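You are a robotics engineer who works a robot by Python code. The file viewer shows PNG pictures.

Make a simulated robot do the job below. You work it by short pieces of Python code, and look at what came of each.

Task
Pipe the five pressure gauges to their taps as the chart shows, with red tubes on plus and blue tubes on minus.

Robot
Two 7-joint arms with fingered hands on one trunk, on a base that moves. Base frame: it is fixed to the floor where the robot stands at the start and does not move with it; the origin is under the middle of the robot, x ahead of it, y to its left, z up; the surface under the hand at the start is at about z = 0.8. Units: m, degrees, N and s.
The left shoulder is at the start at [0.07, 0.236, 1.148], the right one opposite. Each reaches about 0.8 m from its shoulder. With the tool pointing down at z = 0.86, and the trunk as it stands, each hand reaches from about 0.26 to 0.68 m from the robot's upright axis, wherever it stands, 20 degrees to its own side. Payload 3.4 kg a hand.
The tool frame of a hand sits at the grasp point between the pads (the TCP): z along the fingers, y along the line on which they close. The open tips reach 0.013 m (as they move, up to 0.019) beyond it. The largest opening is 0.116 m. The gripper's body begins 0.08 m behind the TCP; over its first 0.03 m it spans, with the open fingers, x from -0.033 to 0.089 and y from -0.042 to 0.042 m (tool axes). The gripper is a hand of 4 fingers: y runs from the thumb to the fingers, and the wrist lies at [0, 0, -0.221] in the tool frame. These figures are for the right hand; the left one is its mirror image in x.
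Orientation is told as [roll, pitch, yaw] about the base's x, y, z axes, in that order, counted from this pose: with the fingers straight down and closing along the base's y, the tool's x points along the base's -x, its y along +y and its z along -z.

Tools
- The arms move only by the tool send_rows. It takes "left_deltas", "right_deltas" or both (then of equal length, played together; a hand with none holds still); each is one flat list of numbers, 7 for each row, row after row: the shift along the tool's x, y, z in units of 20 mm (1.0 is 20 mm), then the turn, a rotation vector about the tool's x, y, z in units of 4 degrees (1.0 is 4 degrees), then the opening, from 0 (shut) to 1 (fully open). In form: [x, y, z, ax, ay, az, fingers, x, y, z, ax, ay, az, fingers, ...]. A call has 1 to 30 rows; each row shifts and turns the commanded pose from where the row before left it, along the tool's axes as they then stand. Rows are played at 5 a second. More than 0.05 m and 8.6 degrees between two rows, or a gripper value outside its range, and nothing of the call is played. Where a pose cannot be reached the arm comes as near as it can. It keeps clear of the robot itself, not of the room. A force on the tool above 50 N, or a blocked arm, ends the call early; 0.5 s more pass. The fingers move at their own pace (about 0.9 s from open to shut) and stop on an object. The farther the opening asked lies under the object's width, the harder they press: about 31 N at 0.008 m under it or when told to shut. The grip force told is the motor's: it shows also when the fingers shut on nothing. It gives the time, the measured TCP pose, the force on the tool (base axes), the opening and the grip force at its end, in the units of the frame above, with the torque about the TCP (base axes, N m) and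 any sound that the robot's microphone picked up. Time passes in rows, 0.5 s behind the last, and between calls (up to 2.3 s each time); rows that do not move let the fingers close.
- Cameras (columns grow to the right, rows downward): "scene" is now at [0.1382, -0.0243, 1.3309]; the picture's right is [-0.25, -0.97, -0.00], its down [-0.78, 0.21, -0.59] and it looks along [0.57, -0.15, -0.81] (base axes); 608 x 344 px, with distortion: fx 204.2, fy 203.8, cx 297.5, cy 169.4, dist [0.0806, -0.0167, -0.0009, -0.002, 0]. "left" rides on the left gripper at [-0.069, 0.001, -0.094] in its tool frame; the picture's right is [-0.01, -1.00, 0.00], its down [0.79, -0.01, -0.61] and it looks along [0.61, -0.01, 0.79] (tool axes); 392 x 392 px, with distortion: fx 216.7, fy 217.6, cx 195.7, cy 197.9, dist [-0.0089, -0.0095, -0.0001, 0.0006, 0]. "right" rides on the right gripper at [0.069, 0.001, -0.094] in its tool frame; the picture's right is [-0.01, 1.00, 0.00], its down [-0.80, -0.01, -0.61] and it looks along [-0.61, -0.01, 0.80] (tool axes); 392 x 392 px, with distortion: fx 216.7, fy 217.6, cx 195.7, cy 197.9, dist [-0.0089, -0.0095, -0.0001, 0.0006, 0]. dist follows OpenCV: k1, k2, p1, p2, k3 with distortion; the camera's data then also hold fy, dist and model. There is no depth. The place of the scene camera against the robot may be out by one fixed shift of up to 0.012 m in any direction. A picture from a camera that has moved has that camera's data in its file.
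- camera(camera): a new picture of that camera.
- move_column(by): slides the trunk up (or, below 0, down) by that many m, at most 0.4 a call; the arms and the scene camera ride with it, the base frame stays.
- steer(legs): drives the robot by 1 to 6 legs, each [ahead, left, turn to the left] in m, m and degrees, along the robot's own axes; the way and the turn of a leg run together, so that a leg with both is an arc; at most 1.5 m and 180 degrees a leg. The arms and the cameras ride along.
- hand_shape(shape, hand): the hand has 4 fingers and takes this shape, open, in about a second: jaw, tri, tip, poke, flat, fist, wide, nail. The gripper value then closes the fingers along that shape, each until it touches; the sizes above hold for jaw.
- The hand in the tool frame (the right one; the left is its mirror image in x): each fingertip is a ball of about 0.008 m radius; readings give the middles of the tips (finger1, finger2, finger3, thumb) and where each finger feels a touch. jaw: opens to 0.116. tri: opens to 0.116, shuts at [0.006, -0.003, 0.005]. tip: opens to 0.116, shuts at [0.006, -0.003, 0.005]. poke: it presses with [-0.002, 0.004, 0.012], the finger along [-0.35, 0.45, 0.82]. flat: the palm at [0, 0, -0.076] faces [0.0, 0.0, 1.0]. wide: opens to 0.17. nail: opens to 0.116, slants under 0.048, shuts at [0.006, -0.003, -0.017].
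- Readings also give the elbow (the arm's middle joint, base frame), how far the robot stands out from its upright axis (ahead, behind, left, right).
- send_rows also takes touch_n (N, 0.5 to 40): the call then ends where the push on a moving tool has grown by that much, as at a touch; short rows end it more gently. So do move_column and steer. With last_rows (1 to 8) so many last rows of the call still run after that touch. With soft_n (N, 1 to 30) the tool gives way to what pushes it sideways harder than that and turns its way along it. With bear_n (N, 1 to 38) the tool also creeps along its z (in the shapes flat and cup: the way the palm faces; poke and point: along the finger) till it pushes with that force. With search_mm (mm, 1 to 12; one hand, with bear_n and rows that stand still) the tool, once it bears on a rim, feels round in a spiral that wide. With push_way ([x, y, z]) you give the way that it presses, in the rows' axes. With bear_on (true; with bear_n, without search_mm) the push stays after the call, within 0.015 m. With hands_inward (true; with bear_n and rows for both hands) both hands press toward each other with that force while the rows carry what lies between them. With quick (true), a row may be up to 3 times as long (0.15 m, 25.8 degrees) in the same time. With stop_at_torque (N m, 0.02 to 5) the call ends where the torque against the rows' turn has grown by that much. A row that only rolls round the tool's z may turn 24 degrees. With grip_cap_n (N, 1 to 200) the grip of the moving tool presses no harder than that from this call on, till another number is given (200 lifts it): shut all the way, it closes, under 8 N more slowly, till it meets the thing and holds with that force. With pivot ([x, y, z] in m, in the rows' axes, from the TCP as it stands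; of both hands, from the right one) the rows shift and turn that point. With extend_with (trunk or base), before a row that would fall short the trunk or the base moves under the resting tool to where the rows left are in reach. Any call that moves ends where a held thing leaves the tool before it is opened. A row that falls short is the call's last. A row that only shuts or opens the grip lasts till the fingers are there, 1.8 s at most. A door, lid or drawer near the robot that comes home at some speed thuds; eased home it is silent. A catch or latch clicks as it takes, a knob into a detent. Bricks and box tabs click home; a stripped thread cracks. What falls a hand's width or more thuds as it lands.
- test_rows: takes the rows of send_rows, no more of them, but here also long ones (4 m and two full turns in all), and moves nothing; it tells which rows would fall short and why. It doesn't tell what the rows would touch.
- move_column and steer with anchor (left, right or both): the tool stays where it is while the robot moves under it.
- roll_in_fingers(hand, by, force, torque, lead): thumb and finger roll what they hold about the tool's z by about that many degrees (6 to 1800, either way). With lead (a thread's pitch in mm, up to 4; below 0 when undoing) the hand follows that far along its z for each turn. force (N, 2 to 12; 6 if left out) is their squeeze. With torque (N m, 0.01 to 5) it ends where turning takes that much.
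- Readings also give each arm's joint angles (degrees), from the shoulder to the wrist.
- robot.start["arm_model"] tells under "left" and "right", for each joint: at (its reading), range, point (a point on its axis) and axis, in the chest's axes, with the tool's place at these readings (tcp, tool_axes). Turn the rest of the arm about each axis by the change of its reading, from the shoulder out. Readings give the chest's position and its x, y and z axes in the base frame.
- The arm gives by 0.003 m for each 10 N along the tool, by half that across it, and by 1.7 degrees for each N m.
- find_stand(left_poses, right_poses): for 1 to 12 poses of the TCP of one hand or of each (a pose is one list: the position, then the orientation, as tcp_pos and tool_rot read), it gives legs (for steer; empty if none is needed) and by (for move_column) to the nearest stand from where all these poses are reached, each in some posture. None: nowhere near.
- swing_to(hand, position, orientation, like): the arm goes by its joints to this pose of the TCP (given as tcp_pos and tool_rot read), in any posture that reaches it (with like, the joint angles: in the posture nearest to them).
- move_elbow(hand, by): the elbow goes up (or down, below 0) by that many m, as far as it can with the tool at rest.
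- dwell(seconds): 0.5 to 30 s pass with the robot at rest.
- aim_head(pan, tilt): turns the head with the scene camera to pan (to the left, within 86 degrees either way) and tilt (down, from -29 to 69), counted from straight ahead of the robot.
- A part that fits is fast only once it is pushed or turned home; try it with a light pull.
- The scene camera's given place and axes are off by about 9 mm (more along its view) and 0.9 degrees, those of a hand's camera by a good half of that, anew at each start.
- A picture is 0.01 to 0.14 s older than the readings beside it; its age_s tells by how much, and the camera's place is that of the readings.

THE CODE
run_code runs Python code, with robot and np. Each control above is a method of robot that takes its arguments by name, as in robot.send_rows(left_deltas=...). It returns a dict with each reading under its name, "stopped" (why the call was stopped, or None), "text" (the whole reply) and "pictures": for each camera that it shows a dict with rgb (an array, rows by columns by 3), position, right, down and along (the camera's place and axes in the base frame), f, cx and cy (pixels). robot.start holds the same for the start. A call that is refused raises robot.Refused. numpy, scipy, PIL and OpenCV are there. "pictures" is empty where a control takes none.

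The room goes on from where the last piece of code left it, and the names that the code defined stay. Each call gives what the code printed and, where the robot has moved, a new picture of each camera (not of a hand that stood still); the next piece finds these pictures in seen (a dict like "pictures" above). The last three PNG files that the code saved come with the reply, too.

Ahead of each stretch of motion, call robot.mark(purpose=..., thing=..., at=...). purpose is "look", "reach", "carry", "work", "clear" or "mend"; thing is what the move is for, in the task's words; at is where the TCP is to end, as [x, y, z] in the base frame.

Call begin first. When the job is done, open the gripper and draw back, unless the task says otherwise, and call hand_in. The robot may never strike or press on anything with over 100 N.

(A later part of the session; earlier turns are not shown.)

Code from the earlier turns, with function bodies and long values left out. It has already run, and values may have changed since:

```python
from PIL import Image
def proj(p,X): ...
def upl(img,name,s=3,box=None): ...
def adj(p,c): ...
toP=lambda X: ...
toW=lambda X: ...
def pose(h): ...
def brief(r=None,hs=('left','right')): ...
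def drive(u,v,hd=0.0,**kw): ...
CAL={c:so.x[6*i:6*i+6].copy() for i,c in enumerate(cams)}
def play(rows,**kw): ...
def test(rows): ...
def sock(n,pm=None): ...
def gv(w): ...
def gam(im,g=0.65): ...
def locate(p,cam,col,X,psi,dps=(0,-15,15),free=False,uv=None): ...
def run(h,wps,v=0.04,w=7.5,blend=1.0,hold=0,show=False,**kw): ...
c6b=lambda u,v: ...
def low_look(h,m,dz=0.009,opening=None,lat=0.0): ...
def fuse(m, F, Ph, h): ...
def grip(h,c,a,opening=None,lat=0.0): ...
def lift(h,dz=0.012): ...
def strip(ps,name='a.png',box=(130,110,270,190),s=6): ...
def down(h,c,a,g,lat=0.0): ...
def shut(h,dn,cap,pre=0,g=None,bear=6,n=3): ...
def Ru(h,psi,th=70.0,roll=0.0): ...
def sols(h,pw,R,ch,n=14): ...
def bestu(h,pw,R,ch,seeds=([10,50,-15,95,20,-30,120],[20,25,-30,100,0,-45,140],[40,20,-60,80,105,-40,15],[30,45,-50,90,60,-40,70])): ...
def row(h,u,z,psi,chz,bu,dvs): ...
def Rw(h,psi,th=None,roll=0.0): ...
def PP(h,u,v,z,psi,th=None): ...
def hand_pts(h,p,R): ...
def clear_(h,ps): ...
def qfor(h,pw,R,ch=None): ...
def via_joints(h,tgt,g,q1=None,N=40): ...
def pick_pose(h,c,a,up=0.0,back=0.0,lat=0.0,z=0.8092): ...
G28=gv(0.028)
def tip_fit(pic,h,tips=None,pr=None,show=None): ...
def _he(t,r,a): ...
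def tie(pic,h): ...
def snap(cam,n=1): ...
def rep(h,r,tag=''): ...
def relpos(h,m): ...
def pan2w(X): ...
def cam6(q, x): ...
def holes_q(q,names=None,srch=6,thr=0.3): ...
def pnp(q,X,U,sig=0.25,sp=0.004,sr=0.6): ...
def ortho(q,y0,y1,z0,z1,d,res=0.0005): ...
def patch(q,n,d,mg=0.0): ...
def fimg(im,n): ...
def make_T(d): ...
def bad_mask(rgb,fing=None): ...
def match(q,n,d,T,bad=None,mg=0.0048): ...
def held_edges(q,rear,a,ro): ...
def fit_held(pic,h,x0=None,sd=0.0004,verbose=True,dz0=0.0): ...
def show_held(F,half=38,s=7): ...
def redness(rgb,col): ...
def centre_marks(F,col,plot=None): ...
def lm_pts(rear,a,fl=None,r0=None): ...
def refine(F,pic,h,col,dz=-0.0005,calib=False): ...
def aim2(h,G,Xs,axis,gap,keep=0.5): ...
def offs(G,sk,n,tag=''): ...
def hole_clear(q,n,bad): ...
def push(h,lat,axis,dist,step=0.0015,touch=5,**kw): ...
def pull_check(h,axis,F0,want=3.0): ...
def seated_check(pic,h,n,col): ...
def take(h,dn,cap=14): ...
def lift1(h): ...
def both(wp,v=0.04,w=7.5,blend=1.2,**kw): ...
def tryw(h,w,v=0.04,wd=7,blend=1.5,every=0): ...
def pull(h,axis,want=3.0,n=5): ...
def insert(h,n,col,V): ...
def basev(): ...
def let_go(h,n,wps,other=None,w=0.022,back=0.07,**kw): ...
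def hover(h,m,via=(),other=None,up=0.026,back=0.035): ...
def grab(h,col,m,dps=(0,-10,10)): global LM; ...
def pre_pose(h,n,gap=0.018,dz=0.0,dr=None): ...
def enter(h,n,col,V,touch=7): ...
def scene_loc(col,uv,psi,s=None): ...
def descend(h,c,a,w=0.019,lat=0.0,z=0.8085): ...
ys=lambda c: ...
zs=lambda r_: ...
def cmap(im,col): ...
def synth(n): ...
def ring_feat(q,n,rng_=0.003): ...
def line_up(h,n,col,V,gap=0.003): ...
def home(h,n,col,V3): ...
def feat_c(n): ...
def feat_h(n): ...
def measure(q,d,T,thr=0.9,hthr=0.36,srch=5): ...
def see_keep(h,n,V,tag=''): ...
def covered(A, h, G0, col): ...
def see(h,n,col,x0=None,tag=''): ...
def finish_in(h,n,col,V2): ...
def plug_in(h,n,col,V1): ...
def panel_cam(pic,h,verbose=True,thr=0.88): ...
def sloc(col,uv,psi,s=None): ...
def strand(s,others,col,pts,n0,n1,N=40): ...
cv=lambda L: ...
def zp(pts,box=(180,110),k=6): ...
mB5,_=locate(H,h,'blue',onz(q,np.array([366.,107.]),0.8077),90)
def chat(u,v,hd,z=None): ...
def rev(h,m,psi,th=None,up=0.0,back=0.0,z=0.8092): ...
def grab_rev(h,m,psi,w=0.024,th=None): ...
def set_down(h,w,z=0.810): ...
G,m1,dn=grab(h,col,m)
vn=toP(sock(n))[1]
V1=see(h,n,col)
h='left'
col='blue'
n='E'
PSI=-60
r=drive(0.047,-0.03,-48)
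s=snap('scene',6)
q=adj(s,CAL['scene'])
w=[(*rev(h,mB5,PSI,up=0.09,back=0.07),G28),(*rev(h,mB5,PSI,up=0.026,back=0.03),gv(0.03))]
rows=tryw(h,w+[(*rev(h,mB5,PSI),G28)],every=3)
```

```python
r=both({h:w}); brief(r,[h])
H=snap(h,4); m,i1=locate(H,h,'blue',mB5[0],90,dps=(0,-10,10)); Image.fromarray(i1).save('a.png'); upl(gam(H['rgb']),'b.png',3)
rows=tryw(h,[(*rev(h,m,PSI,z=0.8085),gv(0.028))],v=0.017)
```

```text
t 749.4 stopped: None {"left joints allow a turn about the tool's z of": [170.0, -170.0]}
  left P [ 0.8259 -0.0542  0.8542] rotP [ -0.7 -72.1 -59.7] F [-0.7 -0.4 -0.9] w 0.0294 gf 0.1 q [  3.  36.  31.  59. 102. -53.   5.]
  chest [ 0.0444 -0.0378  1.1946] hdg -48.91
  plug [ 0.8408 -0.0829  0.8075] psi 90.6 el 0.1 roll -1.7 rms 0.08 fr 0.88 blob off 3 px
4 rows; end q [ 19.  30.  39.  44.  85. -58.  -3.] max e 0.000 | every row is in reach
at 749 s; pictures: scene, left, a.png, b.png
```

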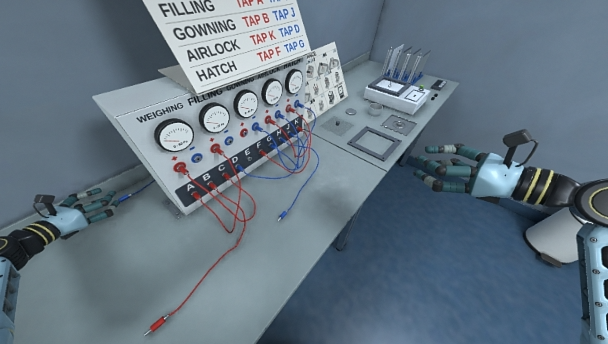

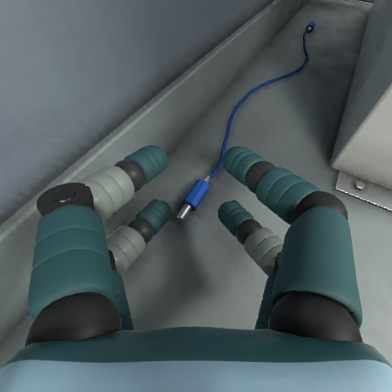

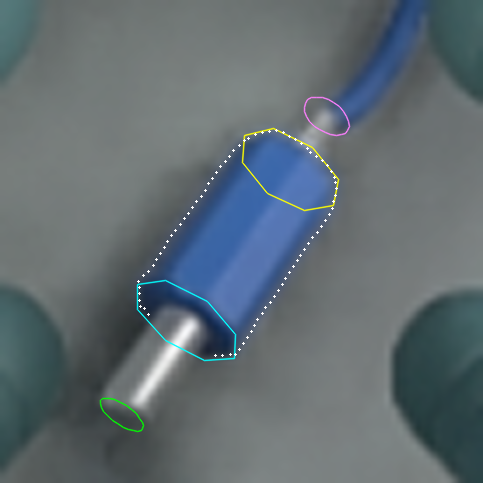

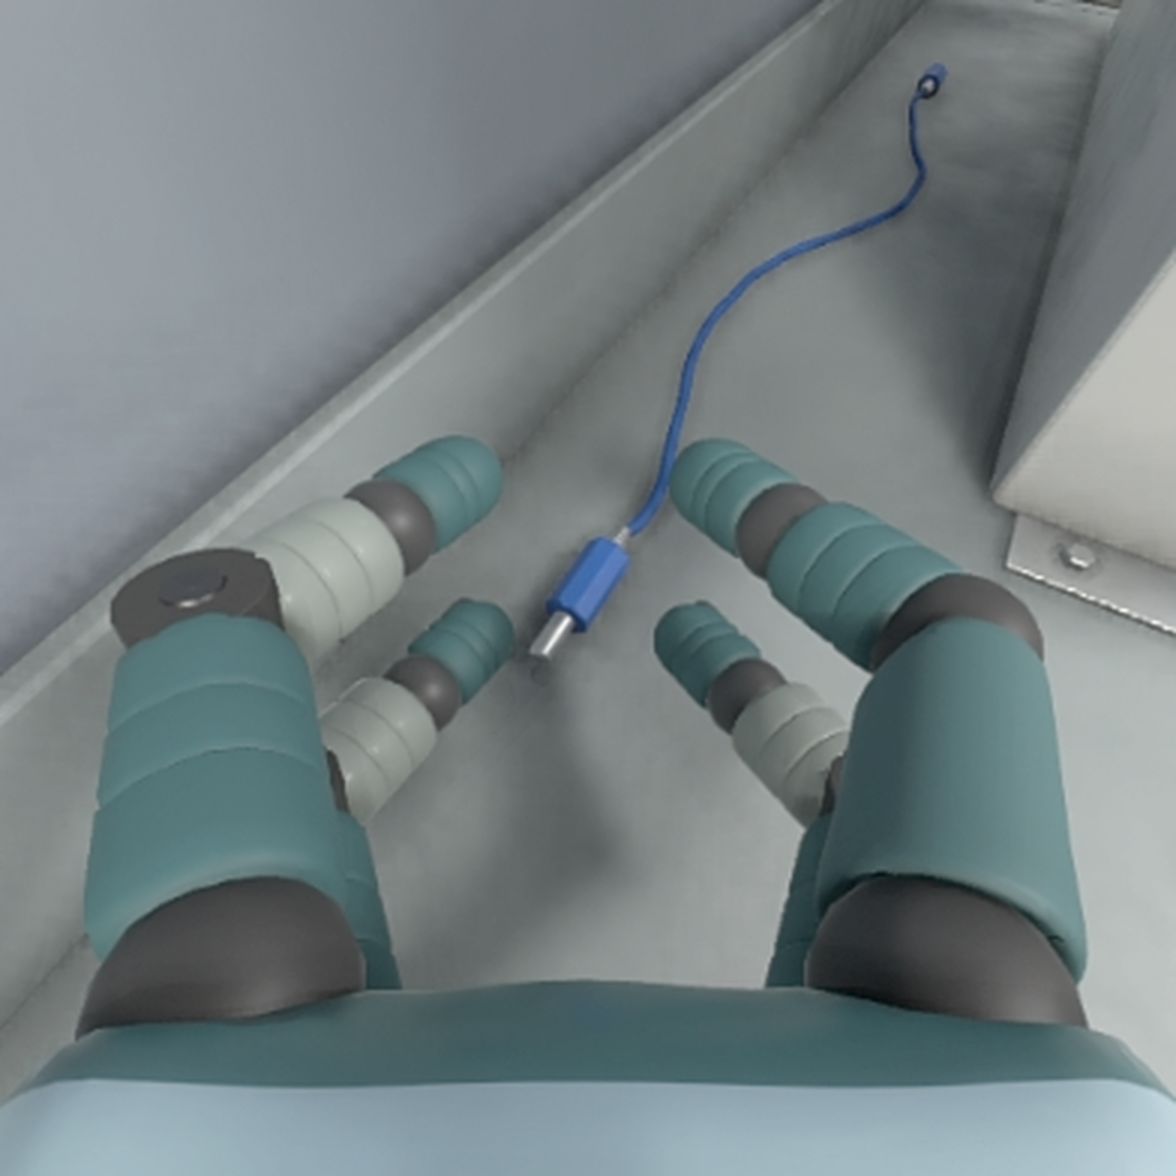

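```python
okk=grab_rev(h,m,-62,w=0.027)
w=[(*PP(h,0.805,0.02,0.86,-64),0),(*PP(h,0.735,0.19,0.95,-68),0),(*PP(h,0.60,0.245,1.09,-64),0),(*PP(h,0.49,0.235,0.93,-58),0),(*PP(h,0.455,0.22,0.85,-55),0),(*PP(h,0.45,0.22,0.814,-55),0)]
rows=tryw(h,w,every=4,v=0.03)
```

```text
down: pinch [ 0.8391 -0.0837  0.81  ] F [-0.7 -0.3 -0.4] None None off [-0.0017 -0.0008  0.0025]
  shut pinch [ 0.8399 -0.0855  0.8065] F [-1.  -0.3  3. ] gf 13.7 w 0.0022 tips [[-0.0193, 0.0059, 0.0041], [0.0187, 0.0072, 0.0041], [0.0199, -0.0155, 0.0051], [-0.0187, -0.0054, 0.0028]] touch [None, [0.0192, 0.0018, 0.0032], [0.0196, -0.0127, 0.0068], None] None None
  lift pinch [ 0.8403 -0.0844  0.8201] F [ 0.3 -0.8 -0.6] gf 22.0 w 0.0029 tips [[-0.0183, 0.0055, 0.0035], [0.0187, 0.0072, 0.0041], [0.0199, -0.0155, 0.0051], [-0.0189, -0.0041, 0.0034]] touch [None, [0.0184, 0.0022, 0.0033], [0.0183, -0.0108, 0.0049], None] None None
    0 [ 0.838 -0.077  0.843] [ 13.  34.  32.  49.  95. -57.  -0.] e 0.000 0.0 wr [0.74 0.11 0.91] el [0.44 0.12 0.99]
    4 [0.804 0.023 0.882] [  1.  34.  51.  61.  91. -73.   5.] e 0.000 0.0 wr [0.71 0.21 0.95] el [0.41 0.16 0.98]
    8 [0.763 0.122 0.934] [-11.  37.  67.  66.  96. -87.   8.] e 0.000 0.0 wr [0.68 0.32 1.  ] el [0.39 0.21 1.  ]
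    12 [0.709 0.199 0.997] [-23.  38.  83.  72. 102. -98.  13.] e 0.000 0.0 wr [0.63 0.39 1.07] el [0.37 0.25 1.01]
    16 [0.629 0.232 1.08 ] [ -33.   31.   99.   90.  110. -104.   28.] e 0.000 0.0 wr [0.54 0.42 1.15] el [0.31 0.27 1.01]
    20 [0.557 0.24  1.046] [ -37.   15.  102.  101.  115. -104.   25.] e 0.000 0.0 wr [0.46 0.42 1.11] el [0.24 0.25 0.99]
    24 [0.491 0.232 0.947] [ -39.   -5.   96.  103.  113. -101.    7.] e 0.000 0.0 wr [0.38 0.41 1.02] el [0.16 0.2  0.98]
    28 [0.453 0.219 0.844] [-39. -13.  87.  94. 109. -96. -11.] e 0.000 0.0 wr [0.33 0.39 0.91] el [0.13 0.17 0.98]
    29 [0.451 0.219 0.833] [-39. -13.  86.  92. 109. -96. -13.] e 0.000 0.0 wr [0.33 0.39 0.9 ] el [0.13 0.17 0.98]
30 rows; end q [-39. -13.  86.  92. 109. -96. -13.] max e 0.000 | every row is in reach
at 755 s; pictures: scene, left, b.png
```

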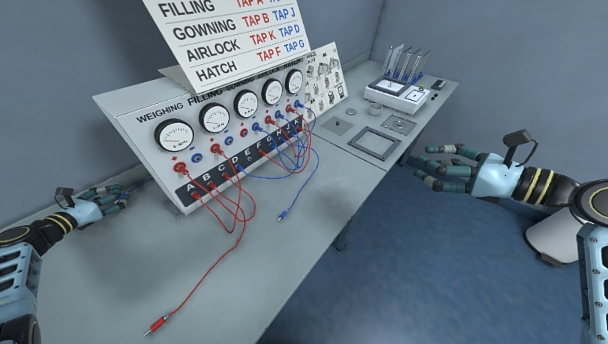

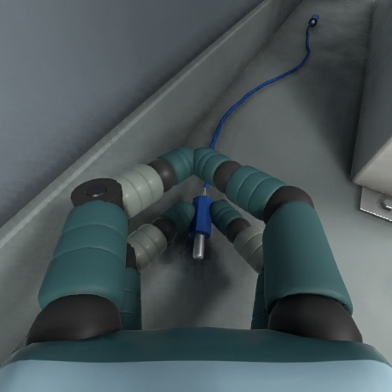

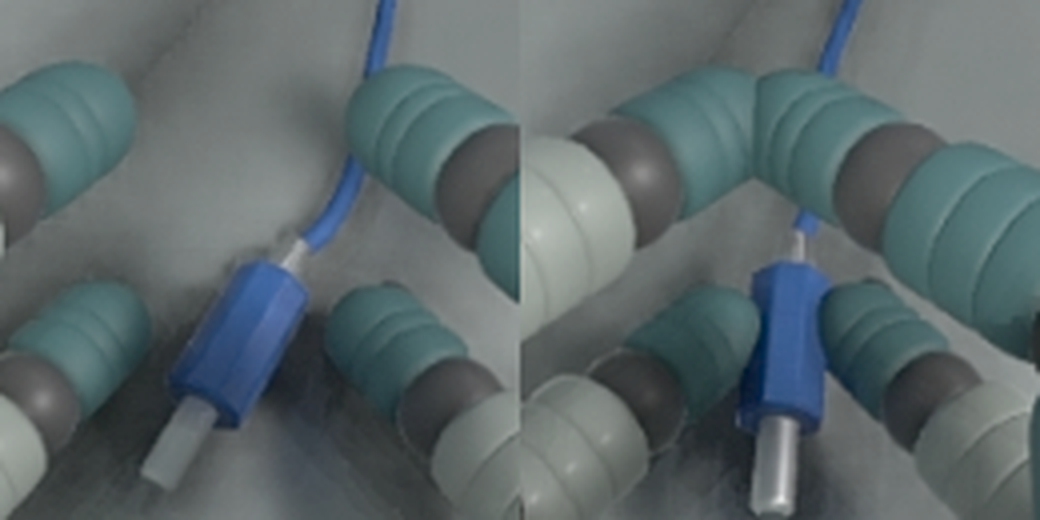

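```python
robot.mark(purpose='carry',thing='blue tube, out from behind the panel',at=[float(x) for x in PP(h,0.45,0.22,0.811,-55)[0]])
r=play(rows); brief(r,[h])
s=snap('scene',6); upl(gam(s['rgb']),'a.png',3)
pl=snap('left',4); upl(gam(pl['rgb']),'b.png',2)
```

```text
t 762.1 stopped: None {'left_touch': [None, [0.019, 0.002, 0.0042], [0.0169, -0.0112, 0.005], None], "left joints allow a turn about the tool's z of": [160.0, -200.0]}
  left P [0.4502 0.2198 0.8306] rotP [  0.  -72.1 -55.2] F [ 0.8 -0.3  0. ] w 0.0028 gf 22.0 q [-36. -12.  89.  91. 106. -98. -13.]
  chest [ 0.0432 -0.0374  1.1942] hdg -48.91
at 762 s; pictures: scene, left, a.png, b.png
```

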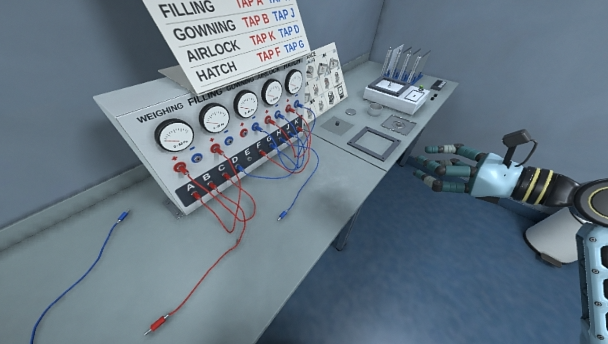

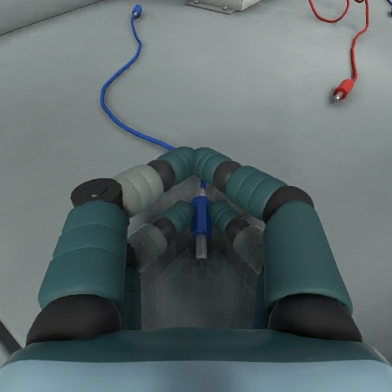

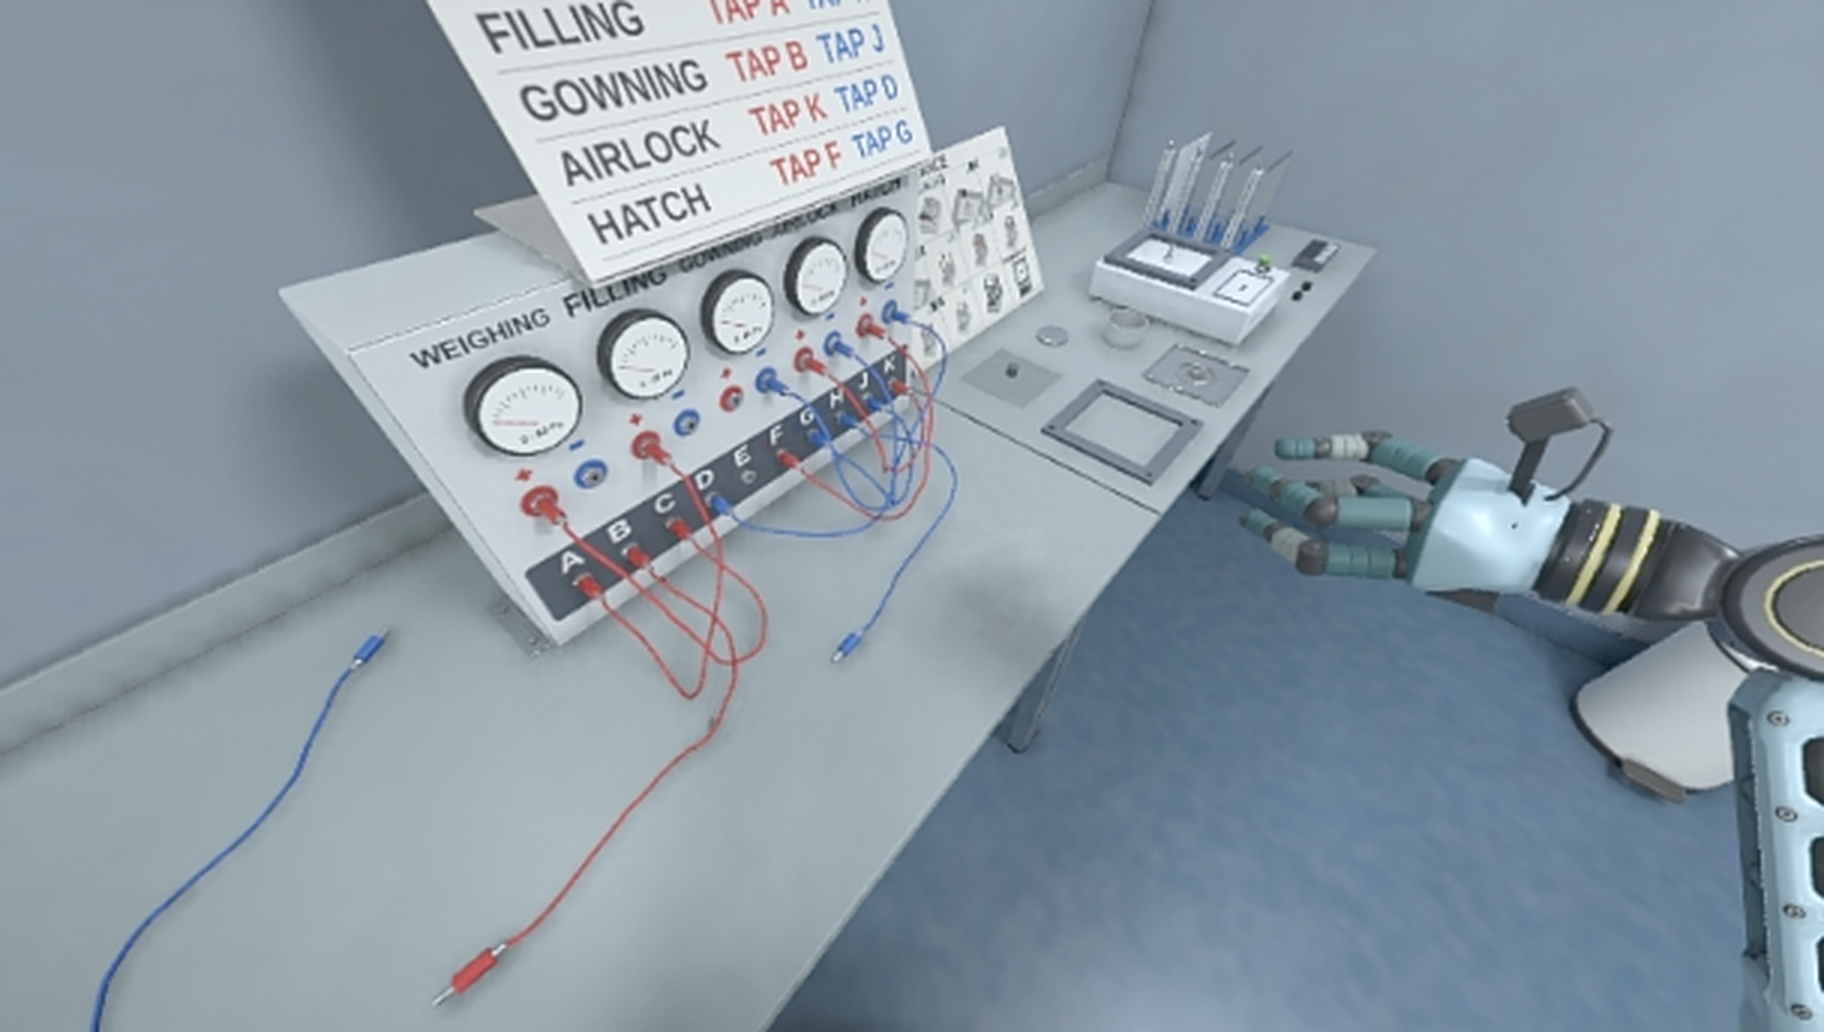

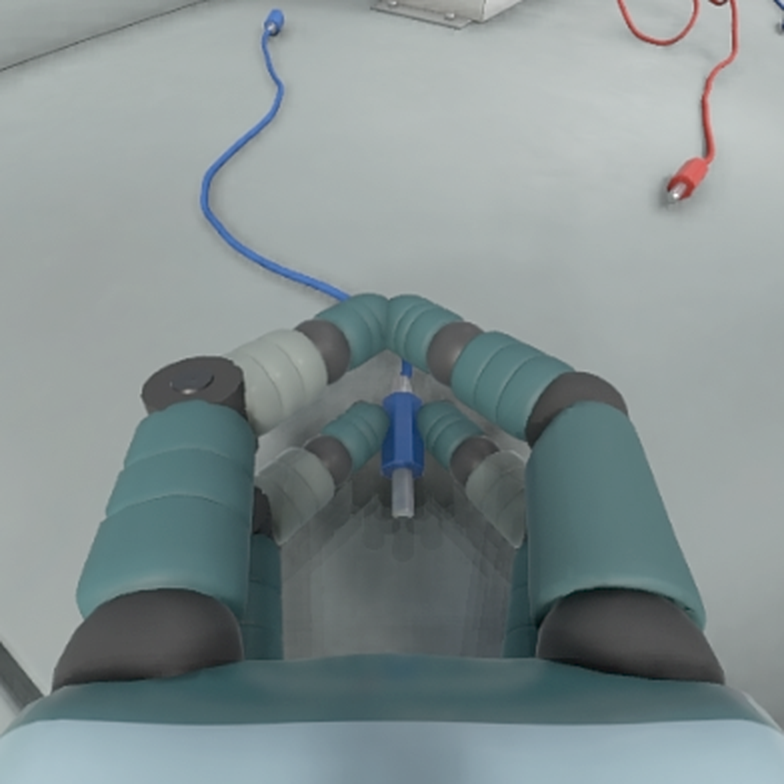

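```python
m=sloc('blue',(122.5,216),-60,s)
p,R=pose(h)
w=[(p+[0,0,0.05],R,G28),(*pick_pose(h,m[0],m[1],0.08,0.10),G28),(*pick_pose(h,m[0],m[1],0.026,0.035),G28)]
tryw(h,w+[(*pick_pose(h,m[0],m[1]),G28)])
robot.mark(purpose='reach',thing='other plug of the blue tube for tap E',at=[float(x) for x in pick_pose(h,m[0],m[1])[0]])
r=set_down(h,w); brief(r,[h])
G,m1,dn=grab(h,col,m); brief(None,[h])
```

```text
plug [ 0.7663 -0.0527  0.8077] psi -57.3 el -0.0 roll -6.4 rms 0.14 fr 0.71 blob off 0 px
15 rows; end q [ -3.  17.  45.  77.  84. -56.  10.] max e 0.000 | every row is in reach
t 766.8 stopped: None {"left joints allow a turn about the tool's z of": [180.0, -230.0]}
  left P [ 0.7449 -0.0259  0.8546] rotP [ -0.8 -72.4 -56.1] F [ 0.5 -0.5  0.4] w 0.0279 gf 0.0 q [ -5.  12.  54.  87.  79. -64.  13.]
  chest [ 0.0454 -0.0375  1.1952] hdg -48.91
  plug [ 0.768  -0.0561  0.8076] psi -56.6 el -0.1 roll -6.3 rms 0.11 fr 0.82 blob off 5 px
  down: pinch [ 0.7627 -0.0519  0.8087] F [-0.1  0.3  0.4] None None 4 rows
  plug [ 0.7671 -0.0559  0.8076] psi -55.9 el -0.1 roll 1.8 rms 0.13 fr 0.78 blob off 3 px
  pinch from rear: along 0.0068 lat -0.0014 up 0.0011  yaw off 1.0
  shut pinch [ 0.7631 -0.0522  0.8065] F [-0.6  0.1  3.8] gf 13.9 w 0.003 tips [[-0.0191, 0.005, 0.0028], [0.0194, 0.0101, 0.0046], [0.0191, -0.0143, 0.0052], [-0.0189, -0.005, 0.0039]] touch [None, [0.019, 0.0049, 0.0041], [0.0202, -0.0104, 0.0075], None] None None
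  lift pinch [ 0.7632 -0.0524  0.8188] F [-0.7  0.2 -0.6] gf 22.3 w 0.0037 tips [[-0.0191, 0.005, 0.0028], [0.0192, 0.0088, 0.0035], [0.0197, -0.013, 0.0053], [-0.0189, -0.005, 0.0039]] touch [None, [0.018, 0.0039, 0.0044], [0.0193, -0.008, 0.005], None] None None
  held: dr 0.0064 lat -0.0014 dz -0.0000 yaw 1.3 el -0.1 roll 2.5 tipT [ 0.0087 -0.0006  0.0356] res [-0.21, 0.06, 0.17, 0.04, -0.29, -0.07, 0.27, 0.02]
  refined: dr 0.0057 el -0.2 tipT [ 0.009  -0.0006  0.0365] res [-0.    0.05 -0.02]
  left P [ 0.7641 -0.0539  0.8382] rotP [  0.6 -71.6 -57.4] F [-0.7  0.2 -0.6] w 0.0037 gf 22.3 q [  0.  13.  50.  80.  77. -61.  11.]
  chest [ 0.044  -0.038   1.1947] hdg -48.91
at 772 s; pictures: scene, left, a.png, b.png
```

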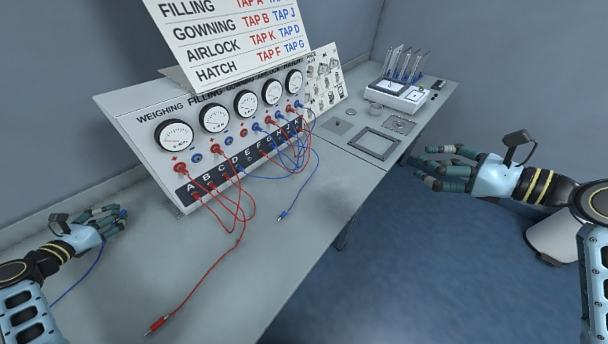

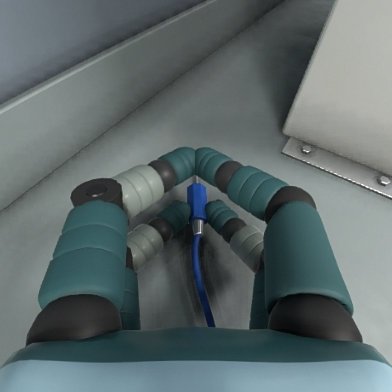

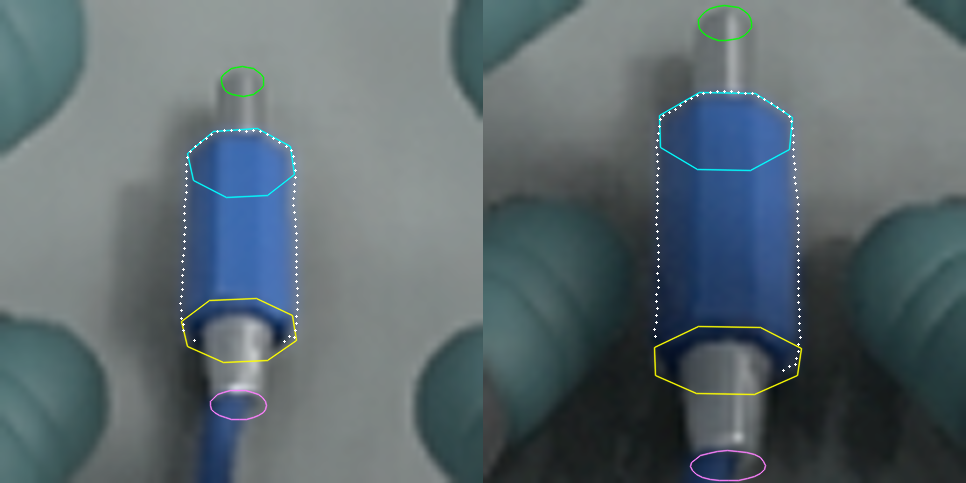

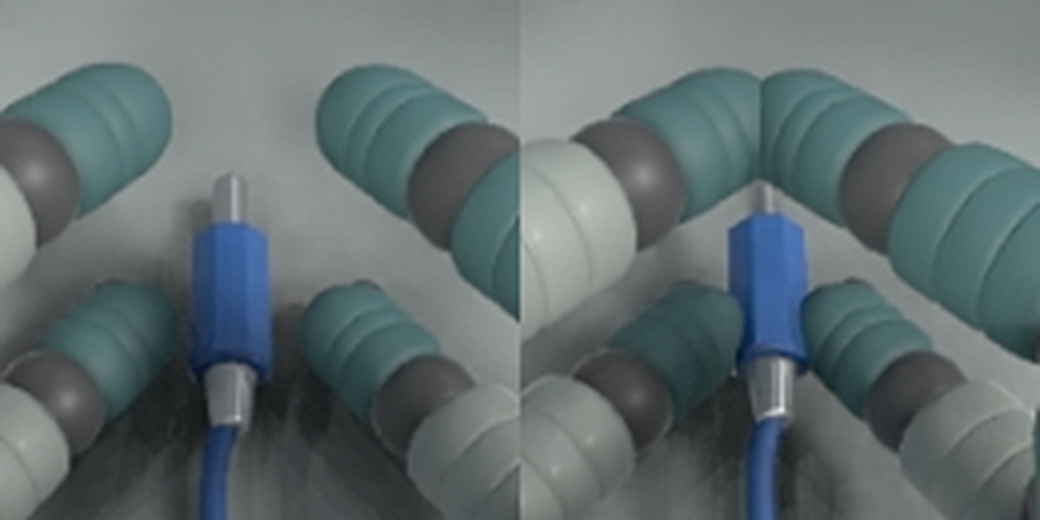

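```python
robot.mark(purpose='carry',thing='blue tube to tap E',at=[float(x) for x in pre_pose(h,n,0.018,-0.002,G['dr'])[0]])
w=[(*PP(h,0.745,-0.04,0.89,-60),0),(*PP(h,0.67,-0.035,1.15,-76),0),(*PP(h,0.665,-0.05,1.29,-80),0)]
rows=tryw(h,w,every=3); assert 'every row' in test(rows)['text']
r=play(rows); print(r['stopped'])
r=drive(-0.04,-0.455); brief(r)
s=snap('scene',4); upl(gam(s['rgb']),'a.png',3)
vE=toP(sock('E'))[1]
w=[(*PP(h,0.385,-0.22,1.29,-55),0),(*PP(h,0.39,-0.28,1.25,-58),0),(*PP(h,0.395,-0.40,1.13,-55),0),(*PP(h,0.44,-0.445,1.03,-38),0),(*PP(h,0.545,-0.44,0.95,0),0),(*PP(h,0.566,-0.445,0.90,0),0),(*pre_pose(h,n,0.018,-0.003,G['dr']),0)]
rows=tryw(h,w,every=3,v=0.035)
```

```text
0 [ 0.761 -0.052  0.852] [ -2.  15.  49.  83.  79. -60.  14.] e 0.000 0.0 wr [0.65 0.13 0.92] el [0.34 0.12 0.94]
    3 [ 0.732 -0.041  0.956] [-11.  22.  50. 101.  84. -66.  31.] e 0.000 0.0 wr [0.64 0.15 1.02] el [0.34 0.17 0.95]
    6 [ 0.699 -0.038  1.071] [-13.  33.  57. 111.  91. -76.  46.] e 0.000 0.0 wr [0.63 0.16 1.14] el [0.37 0.2  0.98]
    9 [ 0.671 -0.039  1.187] [ -8.  48.  63. 112. 100. -85.  59.] e 0.000 0.0 wr [0.62 0.17 1.26] el [0.43 0.22 1.03]
    12 [ 0.666 -0.05   1.296] [  3.  66.  58. 102. 107. -87.  68.] e 0.000 0.0 wr [0.63 0.16 1.36] el [0.48 0.22 1.11]
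    13 [ 0.665 -0.052  1.309] [  5.  69.  56. 100. 108. -87.  69.] e 0.000 0.0 wr [0.63 0.16 1.38] el [0.48 0.22 1.12]
14 rows; end q [  5.  69.  56. 100. 108. -87.  69.] max e 0.000 | every row is in reach
None
t 783.0 stopped: None {'left_touch': [None, [0.0192, 0.0048, 0.0039], [0.0189, -0.0081, 0.0051], None]}
  left P [0.3845 0.018  1.309 ] rotP [  0.1 -72.1 -31.2] F [ 0.6  0.1 -0.6] w 0.0037 gf 21.8 q [ 13.  66.  52. 101. 105. -91.  70.]
  right P [ 0.4223 -0.7376  1.0959] rotP [  -0.9   72.2 -136.3] F [ 0.   1.1 -0.6] w 0.0261 gf 0.1 q [ -8.  38.  35. 125.  95. -72.  54.]
  chest [-0.0351 -0.4387  1.1945] hdg -0.38
    0 [0.385 0.006 1.309] [ 11.  67.  52. 102. 106. -89.  71.] e 0.000 0.0 wr [0.21 0.12 1.38] el [0.07 0.06 1.11]
    3 [ 0.385 -0.09   1.309] [ 12.  68.  45. 113. 113. -81.  76.] e 0.000 0.0 wr [0.23 0.05 1.38] el [0.07 0.06 1.12]
    6 [ 0.386 -0.193  1.308] [ 22.  74.  26. 121. 119. -69.  79.] e 0.000 0.0 wr [ 0.26 -0.03  1.38] el [0.08 0.06 1.14]
    9 [ 0.391 -0.283  1.265] [ 35.  70.   2. 130. 111. -58.  83.] e 0.000 0.0 wr [ 0.28 -0.1   1.33] el [0.11 0.06 1.14]
    12 [ 0.394 -0.358  1.193] [ 38.  65. -18. 140.  84. -48.  99.] e 0.000 0.0 wr [ 0.28 -0.18  1.26] el [0.13 0.04 1.11]
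    15 [ 0.412 -0.417  1.114] [ 30.  44. -33. 141.  44. -54. 111.] e 0.001 0.1 wr [ 0.28 -0.26  1.18] el [ 0.16 -0.02  1.03]
    18 [ 0.457 -0.444  1.039] [ 12.  17. -36. 131.   5. -59. 108.] e 0.000 0.0 wr [ 0.28 -0.33  1.11] el [ 0.11 -0.14  0.94]
    21 [ 0.514 -0.442  0.994] [  8.  -2. -37. 114. -28. -56. 118.] e 0.000 0.0 wr [ 0.31 -0.4   1.06] el [ 0.09 -0.23  0.93]
    24 [ 0.563 -0.446  0.927] [ 13.  -8. -37.  90. -48. -51. 141.] e 0.000 0.0 wr [ 0.35 -0.45  1.  ] el [ 0.12 -0.26  0.94]
    26 [ 0.573 -0.454  0.892] [ 15.  -9. -37.  81. -53. -47. 148.] e 0.000 0.0 wr [ 0.36 -0.45  0.96] el [ 0.12 -0.26  0.94]
27 rows; end q [ 15.  -9. -37.  81. -53. -47. 148.] max e 0.002 | every row is in reach
at 787 s; pictures: scene, right, left, a.png
```

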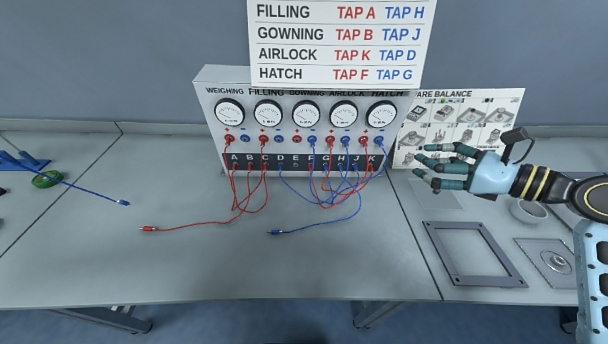

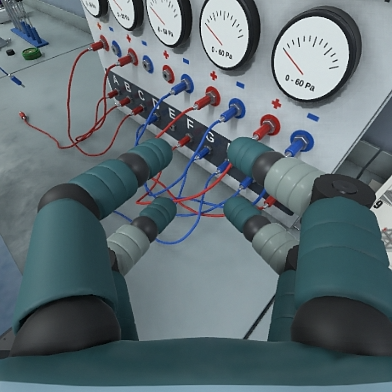

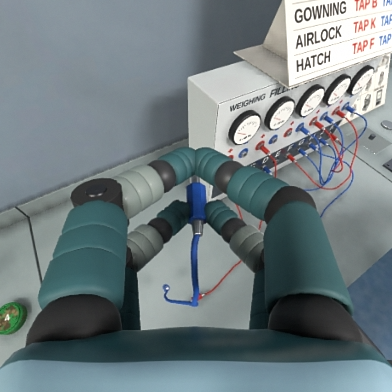

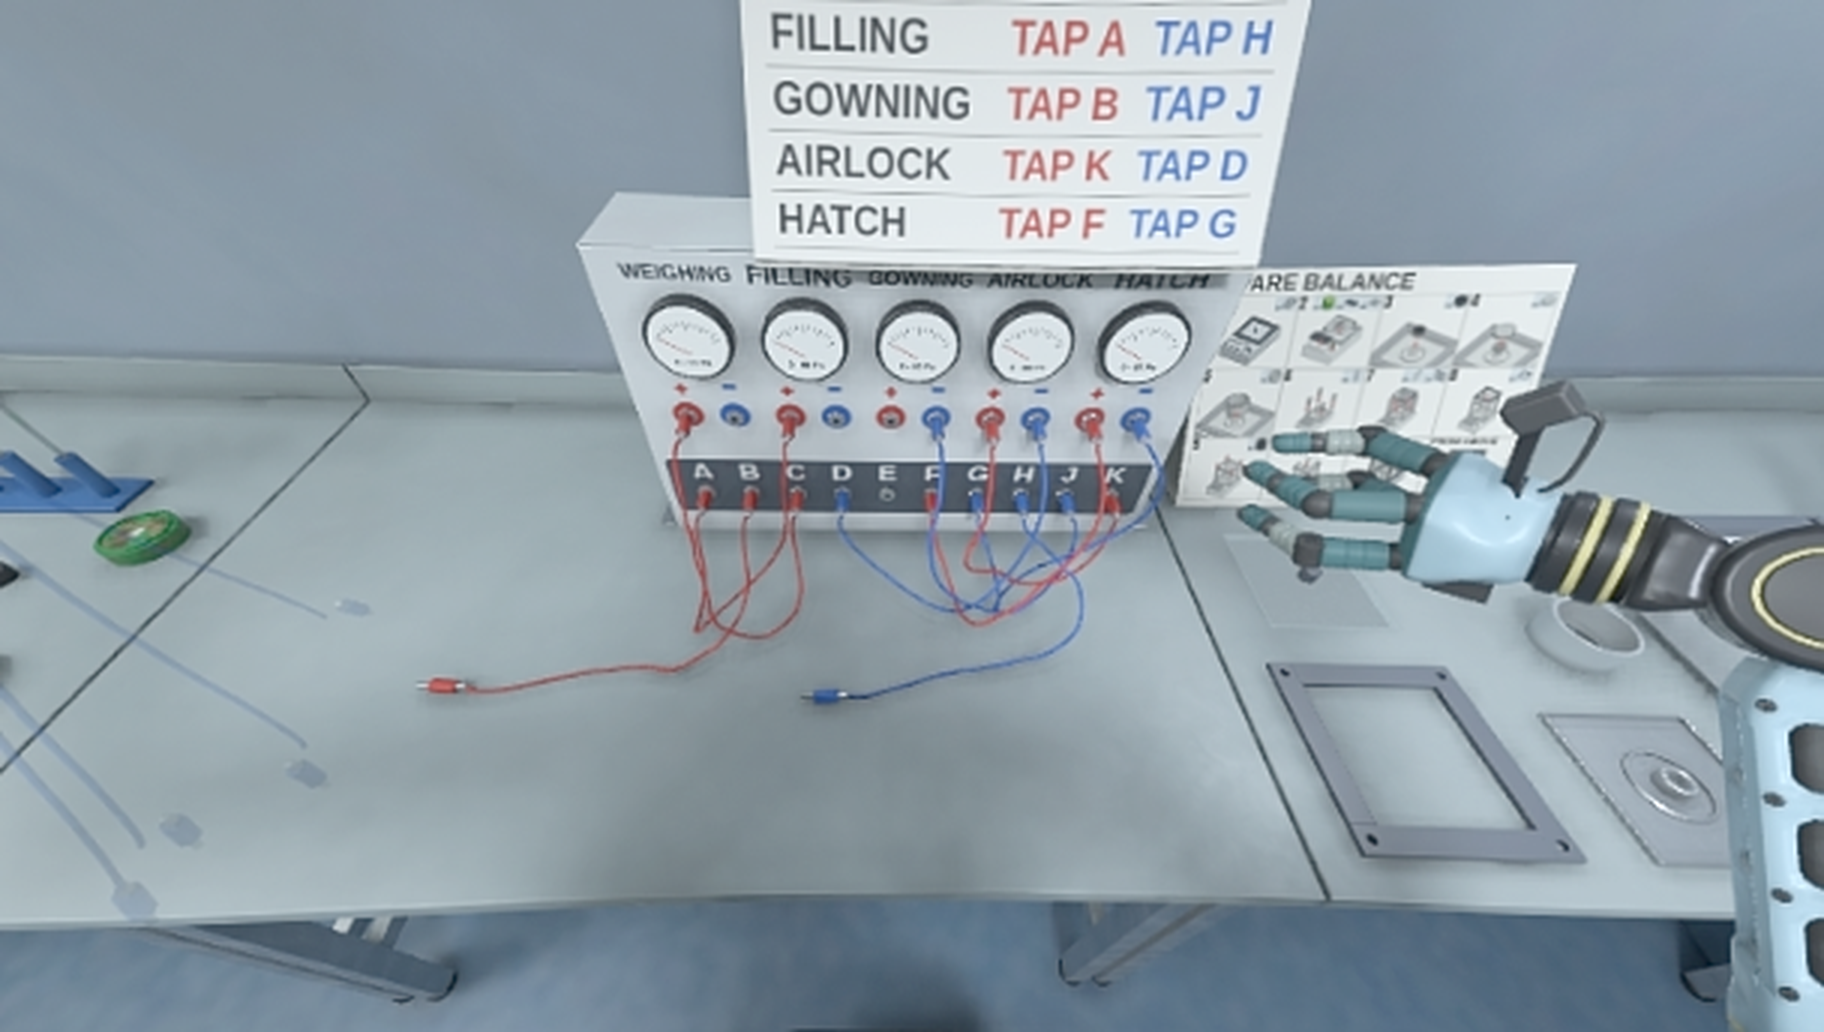

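```python
w=[(*PP(h,0.395,0.01,1.235,-35),0),(*PP(h,0.395,-0.04,1.215,-42),0)]
rows=tryw(h,w,v=0.012); r=play(rows); brief(r,[h])
s=snap('scene',3); upl(gam(s['rgb']),'a.png',3)
```

```text
12 rows; end q [  2.  57.  50. 109. 110. -85.  62.] max e 0.000 | every row is in reach
t 793.5 stopped: None {'left_touch': [None, [0.0182, 0.0049, 0.0039], [0.0188, -0.0086, 0.0054], None], "left joints allow a turn about the tool's z of": [230.0, -110.0]}
  left P [ 0.3972 -0.0419  1.2348] rotP [ -0.2 -72.1 -41.9] F [0.5 0.  0.2] w 0.0034 gf 21.5 q [ 10.  53.  48. 109. 106. -90.  63.]
  chest [-0.0342 -0.4392  1.1934] hdg -0.38
at 794 s; pictures: scene, left, a.png
```

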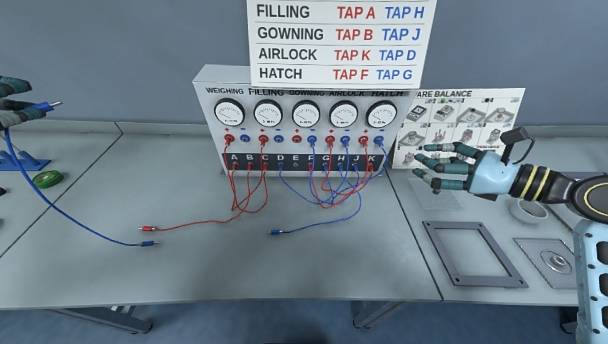

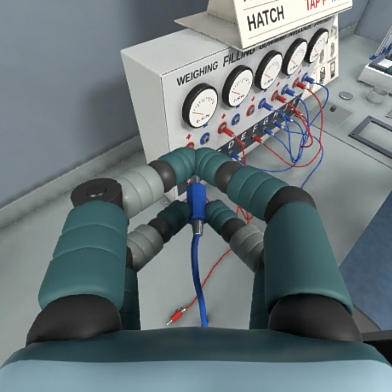

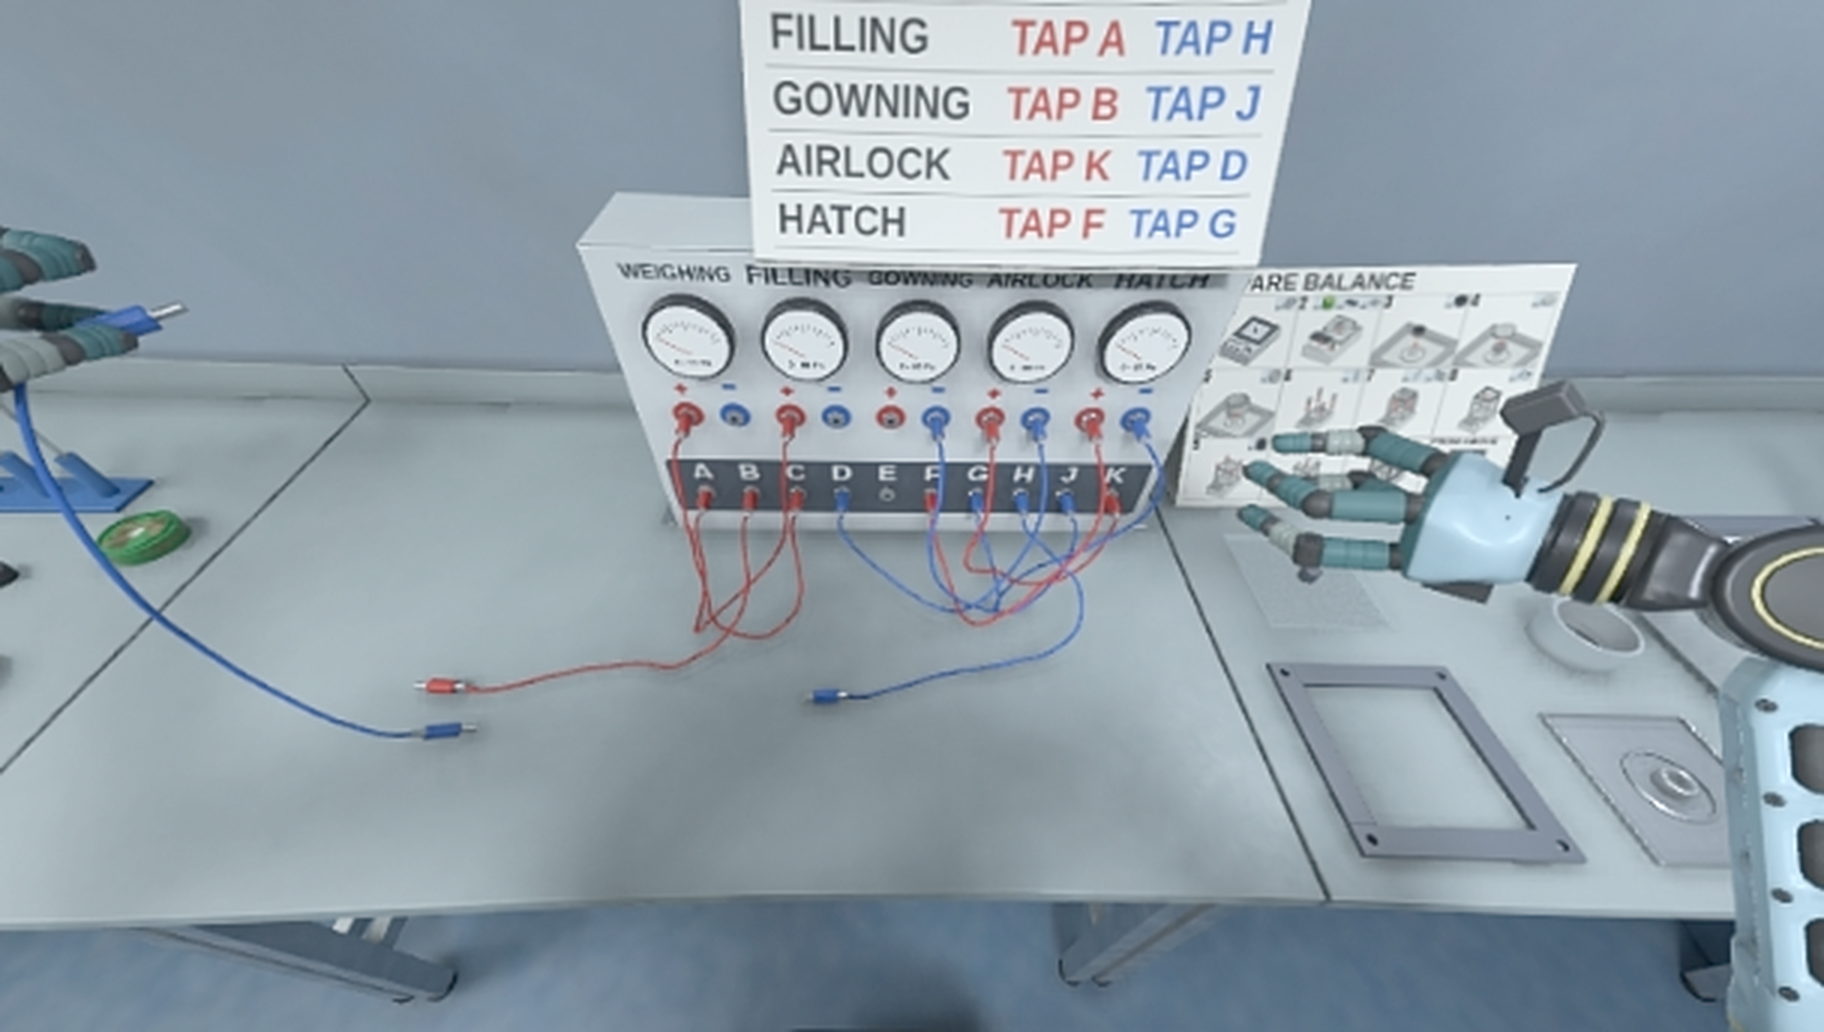

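```python
w=[(*PP(h,0.375,-0.22,1.225,-58),0),(*PP(h,0.385,-0.41,1.195,-66),0),(*PP(h,0.41,-0.455,1.10,-54),0),(*PP(h,0.47,-0.445,1.015,-28),0),(*PP(h,0.545,-0.437,0.95,0),0),(*PP(h,0.566,-0.442,0.90,0),0),(*pre_pose(h,n,0.018,-0.003,G['dr']),0)]
rows=tryw(h,w,every=4,v=0.03); assert 'every row' in test(rows)['text']
r=play(rows); brief(r,[h])
s=snap('scene',3); upl(gam(s['rgb']),'a.png',5,box=(130,100,430,310))
V1=see(h,n,col); Image.fromarray(show_held(V1['F'])).save('b.png')
```

```text
0 [ 0.396 -0.052  1.235] [  6.  55.  48. 111. 108. -87.  64.] e 0.000 0.0 wr [0.24 0.09 1.3 ] el [0.07 0.03 1.06]
    4 [ 0.383 -0.161  1.241] [  7.  58.  39. 123. 113. -77.  71.] e 0.000 0.0 wr [0.26 0.01 1.31] el [0.07 0.04 1.07]
    8 [ 0.379 -0.277  1.236] [ 20.  64.  14. 133. 110. -62.  79.] e 0.000 0.0 wr [ 0.27 -0.09  1.3 ] el [0.1  0.05 1.09]
    12 [ 0.385 -0.392  1.215] [ 49.  55. -25. 135.  91. -54.  93.] e 0.000 0.0 wr [ 0.3  -0.2   1.28] el [0.18 0.01 1.1 ]
    16 [ 0.41  -0.45   1.128] [ 39.  41. -38. 137.  49. -54. 109.] e 0.000 0.0 wr [ 0.29 -0.28  1.2 ] el [ 0.19 -0.04  1.04]
    20 [ 0.47  -0.446  1.039] [ 13.  13. -37. 129.  -0. -61. 109.] e 0.000 0.0 wr [ 0.29 -0.34  1.11] el [ 0.12 -0.16  0.93]
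    24 [ 0.541 -0.438  0.97 ] [ 11.  -7. -38. 103. -43. -57. 131.] e 0.000 0.0 wr [ 0.33 -0.43  1.04] el [ 0.11 -0.25  0.93]
    28 [ 0.573 -0.454  0.892] [ 15.  -9. -37.  82. -53. -47. 148.] e 0.000 0.0 wr [ 0.36 -0.45  0.96] el [ 0.12 -0.26  0.94]
29 rows; end q [ 15.  -9. -37.  82. -53. -47. 148.] max e 0.000 | every row is in reach
t 801.3 stopped: None {'left_touch': [None, [0.019, 0.0056, 0.0038], [0.0189, -0.0085, 0.0053], None], "left joints allow a turn about the tool's z of": [360.0, -20.0]}
  left P [ 0.5725 -0.4539  0.8924] rotP [  1.3 -71.8  -1.5] F [-0.  -0.6  0.2] w 0.0034 gf 22.3 q [ 24.   2. -52.  83. -43. -57. 158.]
  chest [-0.0345 -0.4411  1.1958] hdg -0.38
  refined: dr 0.0051 el 4.1 tipT [0.0066 0.0003 0.0362] res [-0.03  0.26 -0.06]
  panel fit [-1.3 -0.3  0.5] [0.02 0.01 0.02] tC tD tE tF tG | off: {}
   tip from mouth: depth -19.2 left 0.4 up 0.2 mm; yaw 1.4 el 4.1
at 801 s; pictures: scene, left, a.png, b.png
```

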